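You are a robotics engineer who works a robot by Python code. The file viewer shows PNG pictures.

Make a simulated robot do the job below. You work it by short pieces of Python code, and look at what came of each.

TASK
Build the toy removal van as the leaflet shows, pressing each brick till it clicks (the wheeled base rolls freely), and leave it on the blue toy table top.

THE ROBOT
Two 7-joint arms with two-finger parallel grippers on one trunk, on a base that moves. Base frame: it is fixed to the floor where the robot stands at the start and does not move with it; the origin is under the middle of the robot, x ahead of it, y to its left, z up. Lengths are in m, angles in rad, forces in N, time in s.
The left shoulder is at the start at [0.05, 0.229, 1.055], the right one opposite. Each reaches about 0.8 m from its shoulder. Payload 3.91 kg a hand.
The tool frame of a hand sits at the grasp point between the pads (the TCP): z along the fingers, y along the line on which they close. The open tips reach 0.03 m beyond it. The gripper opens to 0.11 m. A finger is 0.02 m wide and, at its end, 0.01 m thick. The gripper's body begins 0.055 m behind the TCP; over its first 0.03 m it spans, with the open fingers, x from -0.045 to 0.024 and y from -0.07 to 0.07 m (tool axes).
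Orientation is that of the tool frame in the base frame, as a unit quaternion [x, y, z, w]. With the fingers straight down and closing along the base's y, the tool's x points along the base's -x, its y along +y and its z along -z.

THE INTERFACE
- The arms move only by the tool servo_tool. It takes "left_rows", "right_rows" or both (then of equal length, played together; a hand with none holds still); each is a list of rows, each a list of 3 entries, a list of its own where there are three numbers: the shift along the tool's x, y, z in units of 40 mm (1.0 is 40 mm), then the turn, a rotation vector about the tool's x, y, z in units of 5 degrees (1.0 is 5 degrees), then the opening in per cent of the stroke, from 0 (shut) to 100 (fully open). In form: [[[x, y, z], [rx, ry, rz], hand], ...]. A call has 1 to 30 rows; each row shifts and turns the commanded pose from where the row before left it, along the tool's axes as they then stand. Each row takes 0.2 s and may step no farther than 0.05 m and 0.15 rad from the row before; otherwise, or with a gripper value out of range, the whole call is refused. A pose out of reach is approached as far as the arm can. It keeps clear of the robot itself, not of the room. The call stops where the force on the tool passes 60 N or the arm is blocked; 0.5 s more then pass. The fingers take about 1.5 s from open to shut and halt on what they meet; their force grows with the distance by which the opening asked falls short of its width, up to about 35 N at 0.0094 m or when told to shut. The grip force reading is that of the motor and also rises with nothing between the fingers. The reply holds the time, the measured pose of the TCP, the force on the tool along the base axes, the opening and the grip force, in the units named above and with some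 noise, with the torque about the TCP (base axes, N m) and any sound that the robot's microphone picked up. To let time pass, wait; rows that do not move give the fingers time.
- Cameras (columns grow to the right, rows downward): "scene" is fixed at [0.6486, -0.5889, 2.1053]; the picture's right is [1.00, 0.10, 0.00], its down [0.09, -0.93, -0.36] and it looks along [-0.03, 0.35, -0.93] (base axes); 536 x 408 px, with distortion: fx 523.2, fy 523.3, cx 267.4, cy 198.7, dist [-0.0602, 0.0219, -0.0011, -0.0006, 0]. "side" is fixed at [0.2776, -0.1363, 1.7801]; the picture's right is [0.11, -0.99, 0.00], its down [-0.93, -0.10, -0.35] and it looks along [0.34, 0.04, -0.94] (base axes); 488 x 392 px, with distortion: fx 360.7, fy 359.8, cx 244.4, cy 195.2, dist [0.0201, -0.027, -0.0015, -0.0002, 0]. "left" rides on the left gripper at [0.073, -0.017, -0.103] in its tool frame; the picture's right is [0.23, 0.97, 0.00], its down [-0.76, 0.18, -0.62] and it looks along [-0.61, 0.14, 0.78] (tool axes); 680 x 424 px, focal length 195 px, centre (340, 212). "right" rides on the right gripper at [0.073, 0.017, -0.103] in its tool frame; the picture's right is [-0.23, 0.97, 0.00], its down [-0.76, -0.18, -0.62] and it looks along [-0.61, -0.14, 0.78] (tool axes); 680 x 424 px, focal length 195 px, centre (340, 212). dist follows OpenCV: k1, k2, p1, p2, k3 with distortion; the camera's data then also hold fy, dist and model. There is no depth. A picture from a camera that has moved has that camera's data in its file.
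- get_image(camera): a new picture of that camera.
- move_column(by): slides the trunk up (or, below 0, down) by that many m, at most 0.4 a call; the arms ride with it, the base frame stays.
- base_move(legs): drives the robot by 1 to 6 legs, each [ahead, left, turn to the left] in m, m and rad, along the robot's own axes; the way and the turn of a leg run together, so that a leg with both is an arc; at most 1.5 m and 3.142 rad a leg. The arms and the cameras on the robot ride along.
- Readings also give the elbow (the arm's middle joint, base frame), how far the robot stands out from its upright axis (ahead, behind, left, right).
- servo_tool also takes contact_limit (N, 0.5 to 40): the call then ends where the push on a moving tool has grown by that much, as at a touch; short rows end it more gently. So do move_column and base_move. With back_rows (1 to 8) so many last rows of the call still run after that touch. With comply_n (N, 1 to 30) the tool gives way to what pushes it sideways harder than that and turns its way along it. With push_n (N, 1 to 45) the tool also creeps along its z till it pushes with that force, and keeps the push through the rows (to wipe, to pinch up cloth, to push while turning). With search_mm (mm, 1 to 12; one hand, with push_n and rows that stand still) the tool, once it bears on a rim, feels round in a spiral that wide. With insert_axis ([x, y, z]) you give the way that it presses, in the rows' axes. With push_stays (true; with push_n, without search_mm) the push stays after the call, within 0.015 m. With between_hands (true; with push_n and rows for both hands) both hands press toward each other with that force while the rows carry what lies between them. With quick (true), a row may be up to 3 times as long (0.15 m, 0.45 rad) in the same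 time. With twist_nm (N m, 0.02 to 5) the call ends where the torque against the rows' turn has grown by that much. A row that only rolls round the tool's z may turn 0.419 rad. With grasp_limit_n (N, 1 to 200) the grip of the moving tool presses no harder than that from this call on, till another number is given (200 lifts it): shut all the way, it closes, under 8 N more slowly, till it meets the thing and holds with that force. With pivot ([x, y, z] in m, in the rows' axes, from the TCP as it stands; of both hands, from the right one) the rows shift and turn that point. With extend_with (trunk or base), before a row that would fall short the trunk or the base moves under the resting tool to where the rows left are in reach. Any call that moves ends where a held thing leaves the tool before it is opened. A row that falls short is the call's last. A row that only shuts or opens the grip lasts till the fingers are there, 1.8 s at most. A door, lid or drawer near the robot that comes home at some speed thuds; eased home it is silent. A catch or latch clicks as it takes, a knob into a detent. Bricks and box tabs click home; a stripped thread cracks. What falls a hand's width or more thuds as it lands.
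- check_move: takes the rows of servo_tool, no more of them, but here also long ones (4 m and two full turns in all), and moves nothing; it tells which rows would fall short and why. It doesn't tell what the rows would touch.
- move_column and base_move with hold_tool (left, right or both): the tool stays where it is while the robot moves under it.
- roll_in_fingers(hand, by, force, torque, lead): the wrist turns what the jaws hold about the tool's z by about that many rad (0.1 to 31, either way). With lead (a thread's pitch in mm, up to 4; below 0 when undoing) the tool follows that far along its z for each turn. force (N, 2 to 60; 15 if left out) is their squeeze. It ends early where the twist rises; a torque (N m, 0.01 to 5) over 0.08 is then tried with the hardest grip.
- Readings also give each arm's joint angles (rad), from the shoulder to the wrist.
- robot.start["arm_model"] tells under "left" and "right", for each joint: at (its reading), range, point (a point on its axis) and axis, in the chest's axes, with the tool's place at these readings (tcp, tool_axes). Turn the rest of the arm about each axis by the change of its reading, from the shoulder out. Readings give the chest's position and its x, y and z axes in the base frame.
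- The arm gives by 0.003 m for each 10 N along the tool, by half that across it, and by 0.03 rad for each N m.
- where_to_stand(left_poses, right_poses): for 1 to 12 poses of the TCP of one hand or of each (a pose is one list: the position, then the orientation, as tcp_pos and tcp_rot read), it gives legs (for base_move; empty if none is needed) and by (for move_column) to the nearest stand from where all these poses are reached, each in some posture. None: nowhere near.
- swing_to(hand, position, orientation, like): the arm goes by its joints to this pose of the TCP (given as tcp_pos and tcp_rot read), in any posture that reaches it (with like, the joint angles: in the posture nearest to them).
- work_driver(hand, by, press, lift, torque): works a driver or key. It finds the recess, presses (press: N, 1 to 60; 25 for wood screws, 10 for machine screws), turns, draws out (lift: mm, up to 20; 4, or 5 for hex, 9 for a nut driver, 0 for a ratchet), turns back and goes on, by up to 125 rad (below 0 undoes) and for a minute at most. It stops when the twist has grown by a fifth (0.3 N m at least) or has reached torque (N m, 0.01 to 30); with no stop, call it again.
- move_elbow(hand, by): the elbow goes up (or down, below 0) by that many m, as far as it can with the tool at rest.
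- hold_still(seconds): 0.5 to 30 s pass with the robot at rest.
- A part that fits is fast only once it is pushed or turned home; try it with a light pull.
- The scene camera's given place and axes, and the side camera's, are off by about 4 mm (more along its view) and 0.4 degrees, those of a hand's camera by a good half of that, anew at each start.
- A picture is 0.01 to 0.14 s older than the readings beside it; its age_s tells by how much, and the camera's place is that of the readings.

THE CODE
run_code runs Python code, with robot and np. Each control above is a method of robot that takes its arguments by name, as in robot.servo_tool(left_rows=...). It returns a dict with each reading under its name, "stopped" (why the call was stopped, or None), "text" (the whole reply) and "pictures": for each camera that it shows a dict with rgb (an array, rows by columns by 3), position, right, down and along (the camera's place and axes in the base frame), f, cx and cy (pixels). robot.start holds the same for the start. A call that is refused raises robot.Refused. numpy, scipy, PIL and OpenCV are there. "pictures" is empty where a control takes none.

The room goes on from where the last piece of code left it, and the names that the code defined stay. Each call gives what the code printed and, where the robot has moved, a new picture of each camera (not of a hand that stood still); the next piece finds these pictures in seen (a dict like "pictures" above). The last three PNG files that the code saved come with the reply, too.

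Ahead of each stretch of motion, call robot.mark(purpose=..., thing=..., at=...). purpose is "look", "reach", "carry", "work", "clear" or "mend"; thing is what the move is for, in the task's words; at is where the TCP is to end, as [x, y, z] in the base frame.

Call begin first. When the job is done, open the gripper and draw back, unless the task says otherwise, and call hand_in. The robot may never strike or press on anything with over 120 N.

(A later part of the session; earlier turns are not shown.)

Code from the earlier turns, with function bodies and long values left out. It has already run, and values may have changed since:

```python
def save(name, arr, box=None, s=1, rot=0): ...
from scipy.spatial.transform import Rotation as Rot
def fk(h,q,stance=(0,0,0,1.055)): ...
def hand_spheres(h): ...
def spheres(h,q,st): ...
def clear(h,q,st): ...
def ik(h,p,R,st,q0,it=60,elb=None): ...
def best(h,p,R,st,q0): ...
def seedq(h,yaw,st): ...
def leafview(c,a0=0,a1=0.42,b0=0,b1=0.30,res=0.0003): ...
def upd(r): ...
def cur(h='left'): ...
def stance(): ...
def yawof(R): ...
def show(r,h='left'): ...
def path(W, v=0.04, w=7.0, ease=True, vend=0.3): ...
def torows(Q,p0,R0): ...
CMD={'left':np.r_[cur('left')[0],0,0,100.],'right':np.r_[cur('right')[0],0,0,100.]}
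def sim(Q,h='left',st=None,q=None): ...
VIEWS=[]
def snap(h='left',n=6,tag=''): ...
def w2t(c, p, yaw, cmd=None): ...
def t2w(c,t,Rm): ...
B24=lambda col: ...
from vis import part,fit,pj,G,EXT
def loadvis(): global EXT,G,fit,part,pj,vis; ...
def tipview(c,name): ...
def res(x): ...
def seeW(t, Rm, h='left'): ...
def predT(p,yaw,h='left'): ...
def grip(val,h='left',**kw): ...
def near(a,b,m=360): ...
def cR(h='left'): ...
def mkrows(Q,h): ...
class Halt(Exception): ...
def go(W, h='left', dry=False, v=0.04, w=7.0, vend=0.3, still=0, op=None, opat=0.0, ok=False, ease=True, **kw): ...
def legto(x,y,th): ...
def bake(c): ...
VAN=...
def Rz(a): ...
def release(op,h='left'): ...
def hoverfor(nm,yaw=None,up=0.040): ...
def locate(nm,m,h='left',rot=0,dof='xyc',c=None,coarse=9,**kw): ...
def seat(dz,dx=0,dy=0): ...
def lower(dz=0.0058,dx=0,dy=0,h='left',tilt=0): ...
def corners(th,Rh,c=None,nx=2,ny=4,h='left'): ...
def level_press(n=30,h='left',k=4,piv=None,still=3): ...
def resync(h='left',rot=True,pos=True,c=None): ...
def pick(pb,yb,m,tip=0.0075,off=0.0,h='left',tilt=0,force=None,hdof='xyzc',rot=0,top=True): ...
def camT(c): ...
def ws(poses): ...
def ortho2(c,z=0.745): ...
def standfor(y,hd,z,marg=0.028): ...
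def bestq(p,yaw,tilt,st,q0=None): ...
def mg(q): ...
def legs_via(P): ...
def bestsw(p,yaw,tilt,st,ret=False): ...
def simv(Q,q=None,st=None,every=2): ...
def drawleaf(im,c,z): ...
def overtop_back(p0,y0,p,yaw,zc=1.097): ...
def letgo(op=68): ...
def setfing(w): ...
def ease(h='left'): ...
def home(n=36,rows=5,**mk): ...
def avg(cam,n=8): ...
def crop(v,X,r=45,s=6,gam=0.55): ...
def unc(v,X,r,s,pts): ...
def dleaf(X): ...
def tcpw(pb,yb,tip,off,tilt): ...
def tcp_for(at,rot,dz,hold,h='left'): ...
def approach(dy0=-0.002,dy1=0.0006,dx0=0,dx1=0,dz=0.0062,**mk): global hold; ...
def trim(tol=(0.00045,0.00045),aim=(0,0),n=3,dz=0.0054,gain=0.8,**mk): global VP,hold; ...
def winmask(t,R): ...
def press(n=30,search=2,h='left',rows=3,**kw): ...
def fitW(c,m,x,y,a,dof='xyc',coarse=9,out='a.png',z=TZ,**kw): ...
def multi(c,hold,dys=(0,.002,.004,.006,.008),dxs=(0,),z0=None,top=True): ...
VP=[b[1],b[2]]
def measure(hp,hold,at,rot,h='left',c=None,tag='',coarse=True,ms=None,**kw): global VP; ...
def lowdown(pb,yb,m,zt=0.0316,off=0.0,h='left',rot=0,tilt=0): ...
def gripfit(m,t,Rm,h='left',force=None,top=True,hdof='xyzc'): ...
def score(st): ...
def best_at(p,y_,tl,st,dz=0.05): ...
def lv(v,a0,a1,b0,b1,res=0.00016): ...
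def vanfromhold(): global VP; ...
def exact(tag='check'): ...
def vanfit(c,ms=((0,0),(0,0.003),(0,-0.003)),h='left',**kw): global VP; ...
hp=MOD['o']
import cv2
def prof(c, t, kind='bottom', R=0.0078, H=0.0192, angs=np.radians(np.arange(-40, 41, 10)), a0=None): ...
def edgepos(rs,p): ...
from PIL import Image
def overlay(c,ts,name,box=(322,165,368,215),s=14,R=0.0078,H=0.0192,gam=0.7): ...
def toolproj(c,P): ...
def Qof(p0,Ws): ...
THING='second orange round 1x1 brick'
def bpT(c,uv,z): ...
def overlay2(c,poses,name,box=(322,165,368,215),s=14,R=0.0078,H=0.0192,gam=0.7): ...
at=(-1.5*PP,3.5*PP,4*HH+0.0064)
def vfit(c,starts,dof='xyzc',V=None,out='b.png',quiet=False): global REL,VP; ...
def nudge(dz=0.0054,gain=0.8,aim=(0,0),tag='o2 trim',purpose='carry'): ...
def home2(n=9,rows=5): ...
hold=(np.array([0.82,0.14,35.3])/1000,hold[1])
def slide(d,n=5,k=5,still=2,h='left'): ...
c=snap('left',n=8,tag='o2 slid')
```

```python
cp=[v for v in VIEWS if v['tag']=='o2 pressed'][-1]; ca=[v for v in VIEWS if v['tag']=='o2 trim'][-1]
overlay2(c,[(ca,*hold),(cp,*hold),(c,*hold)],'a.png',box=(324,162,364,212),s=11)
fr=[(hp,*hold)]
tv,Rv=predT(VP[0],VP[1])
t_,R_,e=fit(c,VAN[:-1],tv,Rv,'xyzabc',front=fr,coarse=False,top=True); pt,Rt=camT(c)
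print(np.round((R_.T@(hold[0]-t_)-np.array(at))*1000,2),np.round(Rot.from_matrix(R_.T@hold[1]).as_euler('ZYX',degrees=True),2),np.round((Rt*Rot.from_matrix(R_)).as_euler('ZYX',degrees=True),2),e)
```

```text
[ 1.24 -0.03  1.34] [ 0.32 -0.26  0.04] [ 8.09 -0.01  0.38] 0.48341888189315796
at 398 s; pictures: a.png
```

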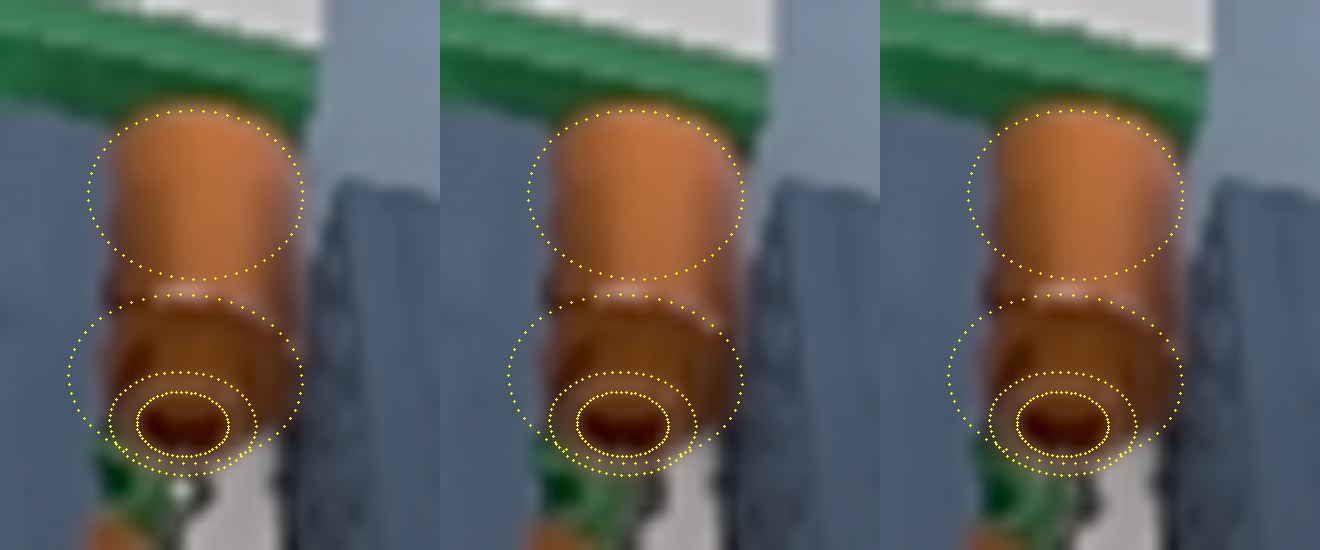

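```python
robot.mark(purpose='work',thing=THING,at=list(cur()[0]+[0,0,-0.0013]))
r=slide((-0.0004,0),n=10,k=2,still=3); print('click' in r['text'])
c=snap('left',n=8,tag='o2 home'); _=vfit(c,[(0,0,0),(0,-1.5,0),(0,0,-1.5),(0,0,1.5),(1,-1.5,0)],quiet=True)
```

```text
t 399.3 p [ 0.5837 -0.215   0.8924] yaw 8.41 z [0.1915 0.028 ] F [-0.8, -0.2, 9.8] T [-0.02, -0.01, -0.01] w 0.0142 g 35.3 elb [0.5631, 0.0798, 1.0606] q [1.358, 0.721, -1.389, 1.841, -1.902, 1.702, -1.326] stop None
   >> left joints allow a turn about the tool's z of: [1.745, -4.363]
   >> heard: click
   >> stops so far: 4, the hardest at 107 N
   moved mm [-0.7 -1.4 -1.6] [-1.44, -0.35, 7.83]
True
van [ 0.6213 -0.2654  0.7724] [7.83 0.   0.  ] e 0.47 REL [ 0.46  0.17 -0.38] brick vs van [ 0.35 -0.25 -0.  ]
at 399 s; pictures: scene, side, b.png
```

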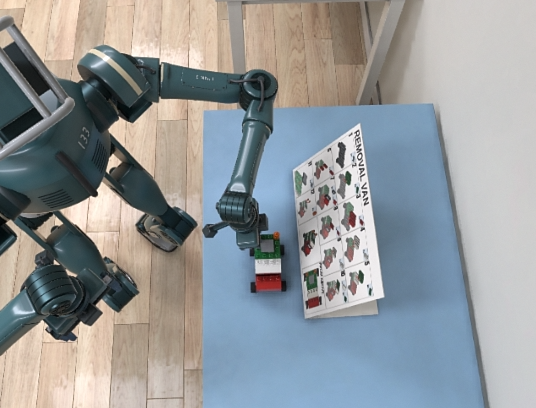

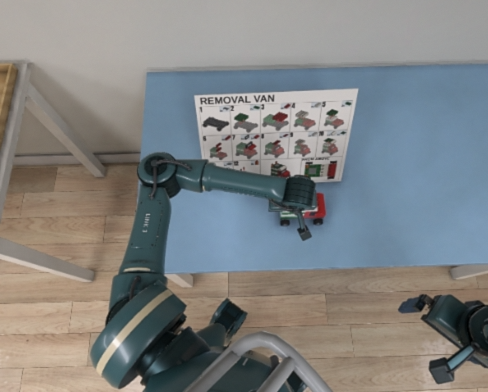

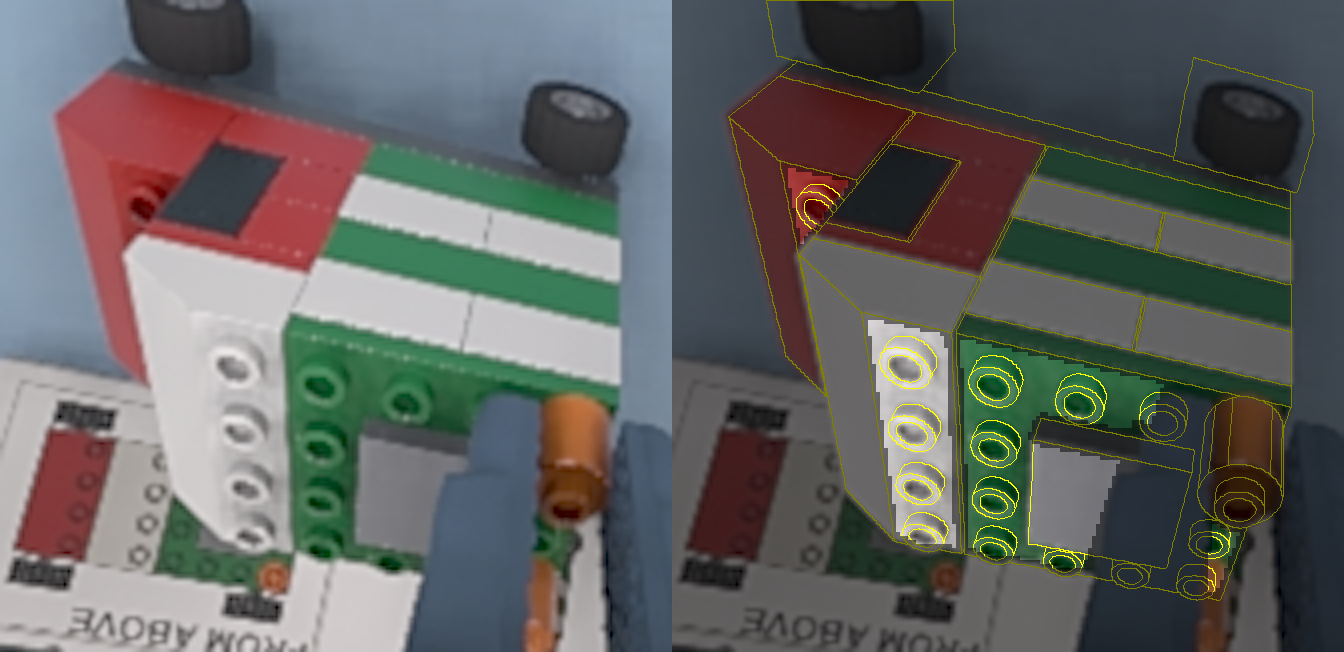

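```python
letgo(40)
p0=CMD['left'].copy(); print(p0)
Wf=[(p0[0]-0.003,p0[1],p0[2]+0.036,p0[3],p0[4]),(0.565,-0.17,0.95,8,-6),(0.55,-0.11,0.96,8,0)]
Q=go(Wf,dry=True,op=100,opat=0.45); print(np.round(Q,3))
robot.mark(purpose='clear',thing='toy removal van',at=[0.55,-0.11,0.96])
go(Wf,op=100,opat=0.45,still=2)
cf=snap('left',n=10,tag='final')
save('a.png',cf['rgb'],(100,60,420,300),4,180)
```

```text
t 400.0 p [ 0.5837 -0.215   0.8925] yaw 8.55 z [0.191  0.0342] F [-0.2, -0.3, 2.4] T [-0.06, 0.03, -0.02] w 0.0142 g 35.0 elb [0.5632, 0.0805, 1.0581] q [1.36, 0.719, -1.389, 1.841, -1.899, 1.707, -1.325] stop None
   >> left joints allow a turn about the tool's z of: [1.745, -4.363]
   >> stops so far: 4, the hardest at 107 N
   moved mm [0.  0.  0.1] [-0.83, 0.08, 4.93]
t 400.8 p [ 0.5856 -0.2136  0.8921] yaw 8.56 z [0.189 0.034] F [0.1, -0.2, 0.6] T [-0.04, 0.03, -0.01] w 0.0441 g 0.1 elb [0.5634, 0.0781, 1.0604] q [1.358, 0.723, -1.389, 1.841, -1.901, 1.705, -1.328] stop None
   >> left joints allow a turn about the tool's z of: [1.745, -4.363]
   >> stops so far: 4, the hardest at 107 N
[  0.5856      -0.2136       0.8921       8.17848897 -11.
  40.        ]
6 rows; model (np.float64(0.148), 0, np.float64(0.0), array([ 1.4 ,  1.07, -1.21,  2.1 , -1.54,  1.79, -1.4 ]))
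every row is in reach
[[  0.586  -0.214   0.892   8.178 -11.     40.   ]
 [  0.585  -0.214   0.909   8.178 -11.     40.   ]
 [  0.58   -0.209   0.935   8.15  -10.437  40.   ]
 [  0.568  -0.178   0.948   8.013  -6.927 100.   ]
 [  0.559  -0.148   0.955   8.     -3.683 100.   ]
 [  0.553  -0.125   0.959   8.     -1.39  100.   ]
 [  0.55   -0.11    0.96    8.     -0.    100.   ]]
t 402.5 p [ 0.5488 -0.1123  0.9601] yaw 8.49 z [0.004  0.0003] F [0.0, 0.9, 0.4] T [0.03, 0.0, 0.01] w 0.1099 g 0.0 elb [0.5378, 0.1808, 1.0814] q [1.395, 1.065, -1.204, 2.105, -1.539, 1.798, -1.379] stop None
   >> left joints allow a turn about the tool's z of: [1.571, -4.363]
   >> stops so far: 4, the hardest at 107 N
   err mm [-1.2 -2.3  0.1] rot [ 0.02 -0.23  0.49]
at 403 s; pictures: scene, left, side, a.png
```

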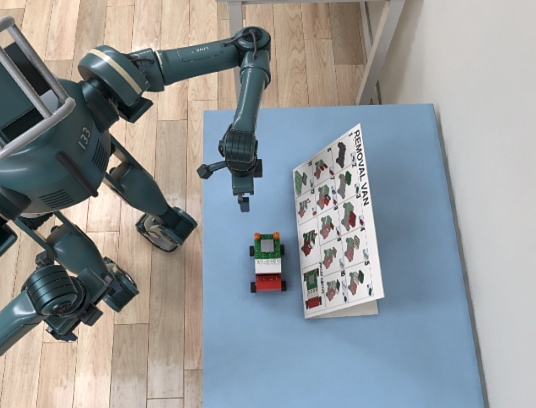

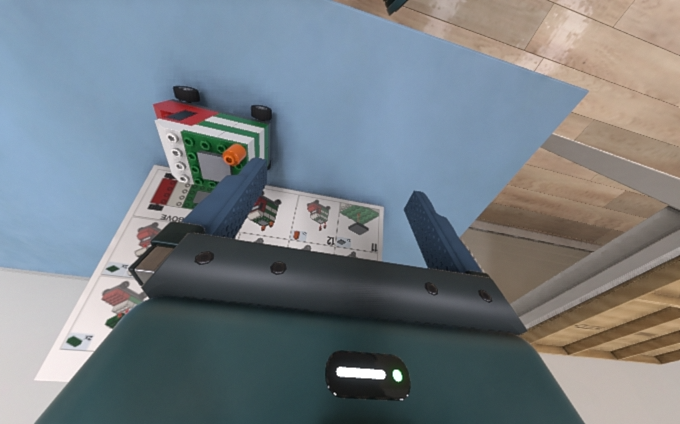

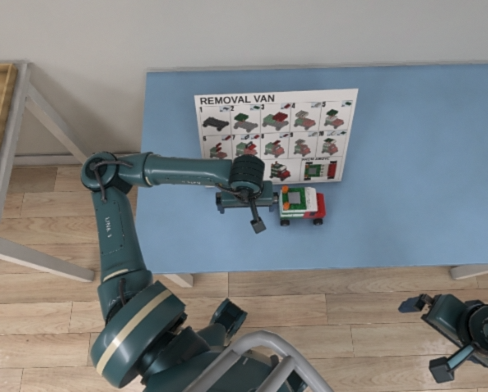

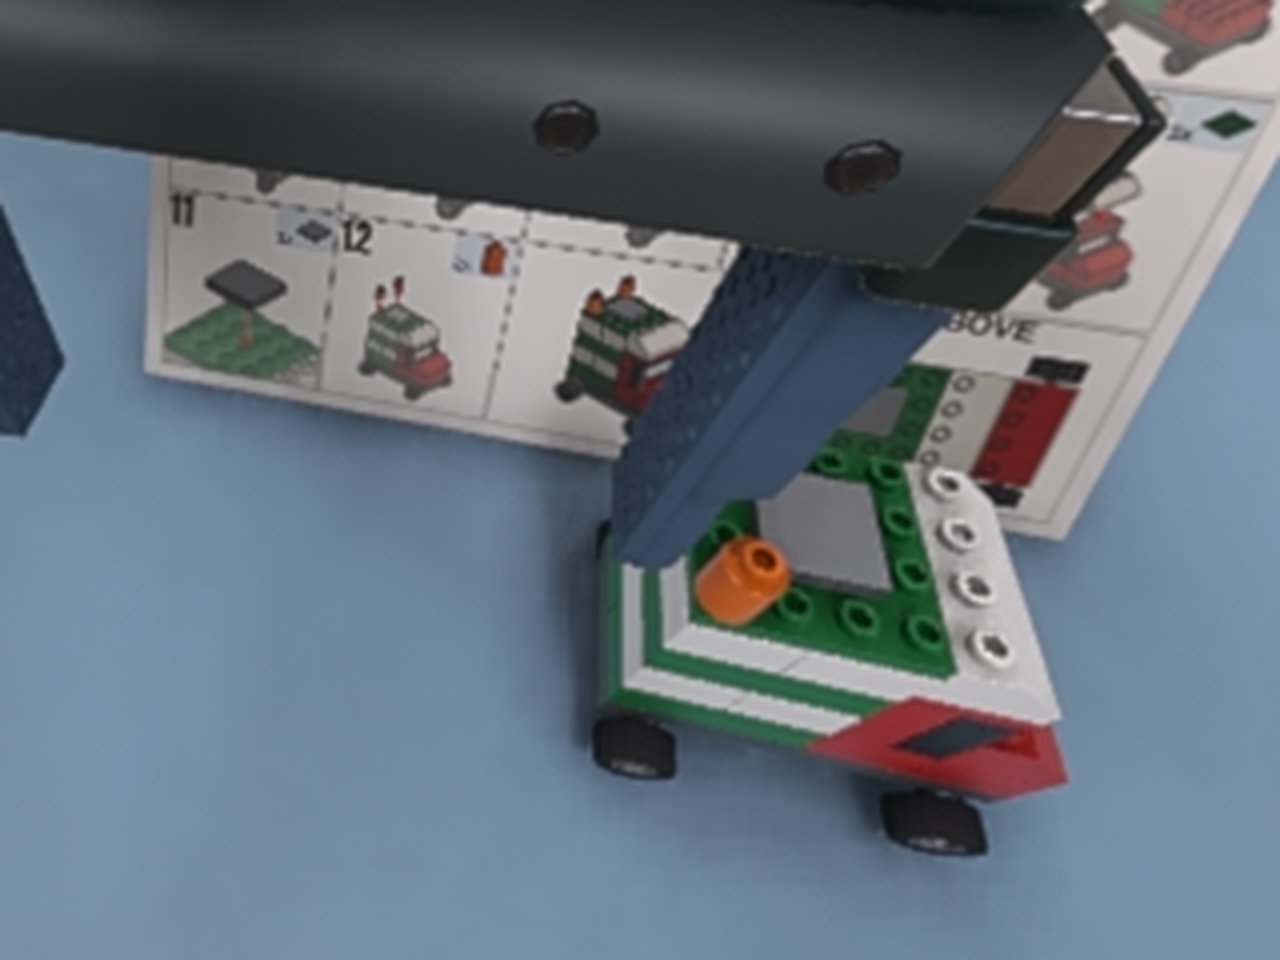

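```python
sc_=avg('scene',8); sd_=avg('side',8); rt_=avg('right',6)
s0=robot.start['pictures']
def up(a,box,s): 
    x0,y0,x1,y1=box; return cv2.resize(np.asarray(a)[y0:y1,x0:x1].astype(np.uint8),None,fx=s,fy=s,interpolation=cv2.INTER_CUBIC)
Image.fromarray(np.hstack([up(s0['scene']['rgb'],(195,95,480,400),2.2),up(sc_['rgb'],(195,95,480,400),2.2)])).save('a.png')
Image.fromarray(np.hstack([up(sd_['rgb'],(255,150,350,235),7),up(rt_['rgb'],(440,80,600,187),5.56)[:595]])).save('b.png')
pv_,a_,e_=fitW(cf,VAN,0.622,-0.265,8,dof='xyzc',coarse=5,z=0.776,out='c.png',top=True); print(pv_,a_,e_,len(VAN))
print([(p['kind'],p['col'],np.round(np.array(p['at'])*1000,1).tolist()) for p in VAN])
```

```text
[ 0.62244754 -0.26580718  0.77369015] 8.0203801843773 0.41184887290000916 25
[('brick', 'k', [0.0, 0.0, -12.8]), ('mask', 'm', [-42.5, -48.0, -33.0]), ('mask', 'm', [-42.5, 48.0, -33.0]), ('mask', 'm', [42.5, -48.0, -33.0]), ('mask', 'm', [42.5, 48.0, -33.0]), ('brick', 'g', [16.0, 32.0, 0.0]), ('brick', 'g', [-16.0, 32.0, 0.0]), ('brick', 'r', [0.0, -16.0, 0.0]), ('brick', 'r', [0.0, -48.0, 0.0]), ('brick', 'w', [0.0, 48.0, 19.2]), ('brick', 'w', [0.0, 16.0, 19.2]), ('brick', 'g', [16.0, 32.0, 38.4]), ('brick', 'g', [-16.0, 32.0, 38.4]), ('brick', 'r', [0.0, -8.0, 19.2]), ('brick', 'r', [0.0, -8.0, 38.4]), ('brick', 'k', [0.0, -24.0, 19.2]), ('slope', 'r', [0.0, -48.0, 19.2]), ('brick', 'r', [0.0, -16.0, 57.6]), ('brick', 'w', [0.0, 16.0, 57.6]), ('brick', 'w', [0.0, 48.0, 57.6]), ('slope', 'w', [0.0, -16.0, 64.0]), ('brick', 'g', [0.0, 32.0, 76.8]), ('tile', 'gy', [0.0, 32.0, 83.2]), ('round', 'o', [24.0, 56.0, 83.2]), ('round', 'o', [-24.0, 56.0, 83.2])]
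at 403 s; pictures: a.png, b.png, c.png
```

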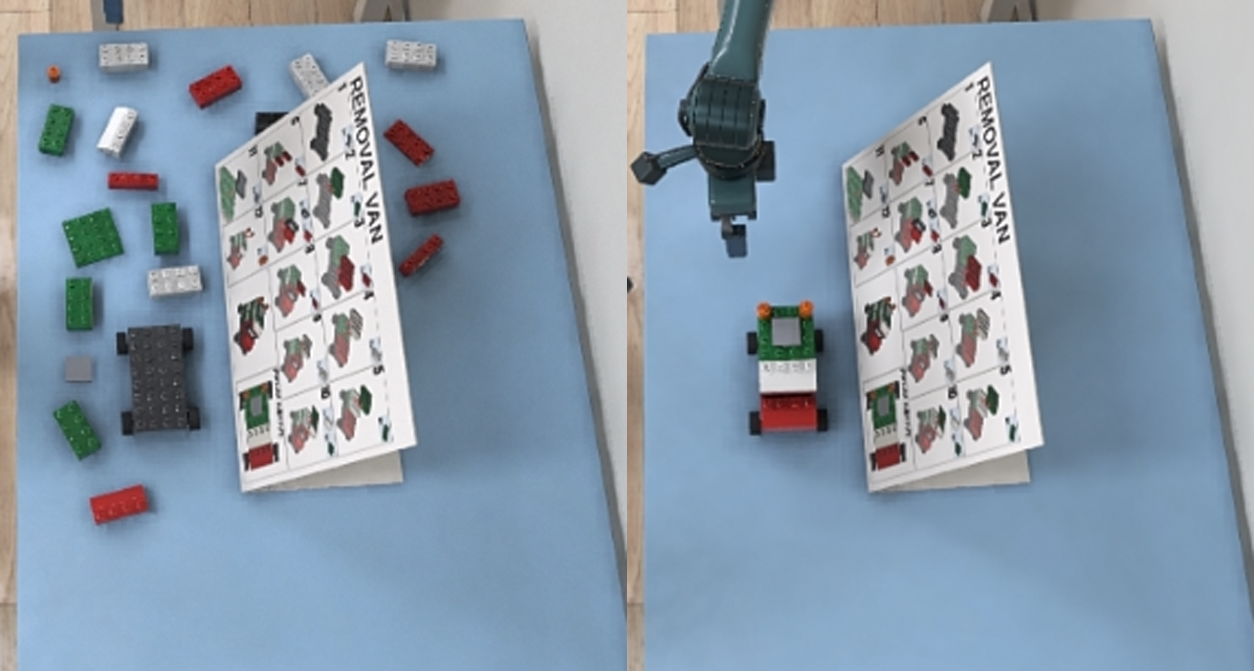

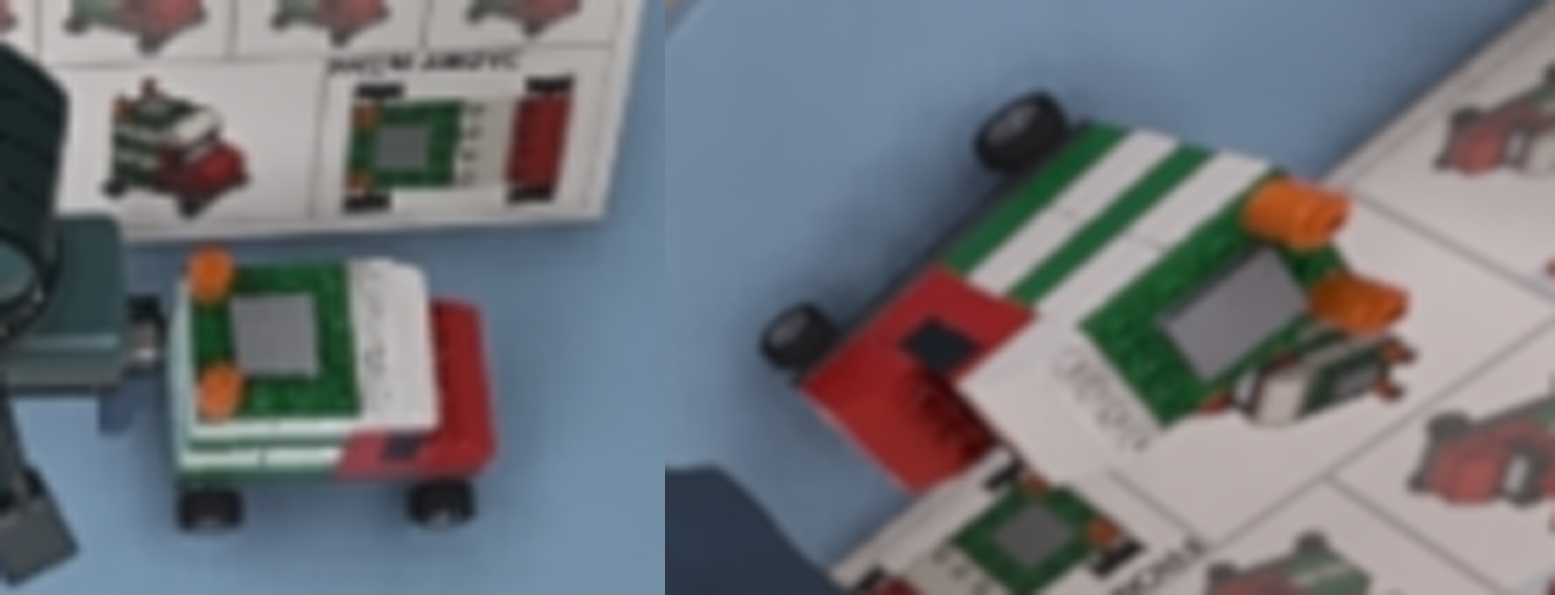

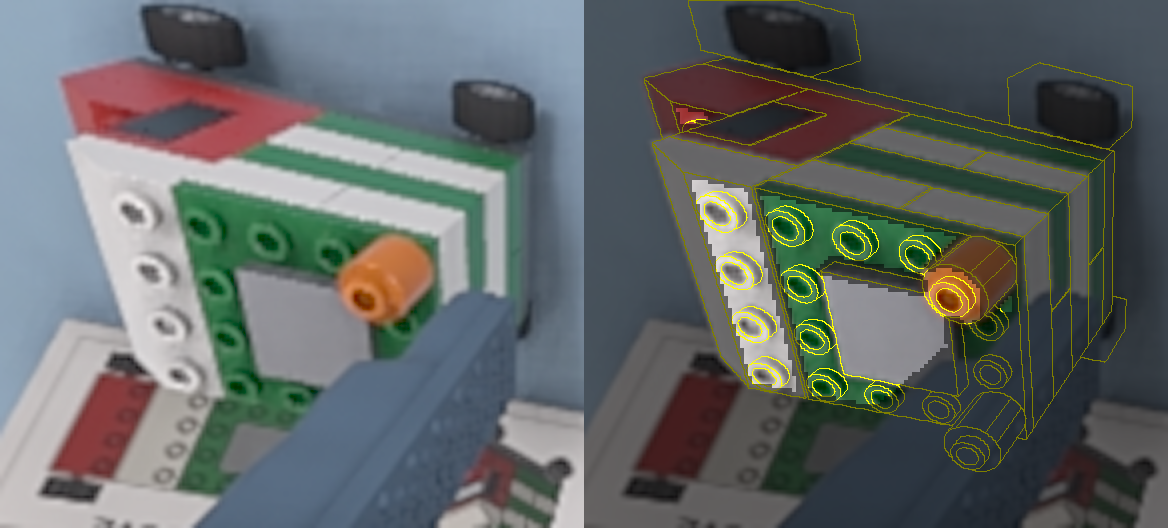

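Request:
hand_in()

```text
Handed in.
```

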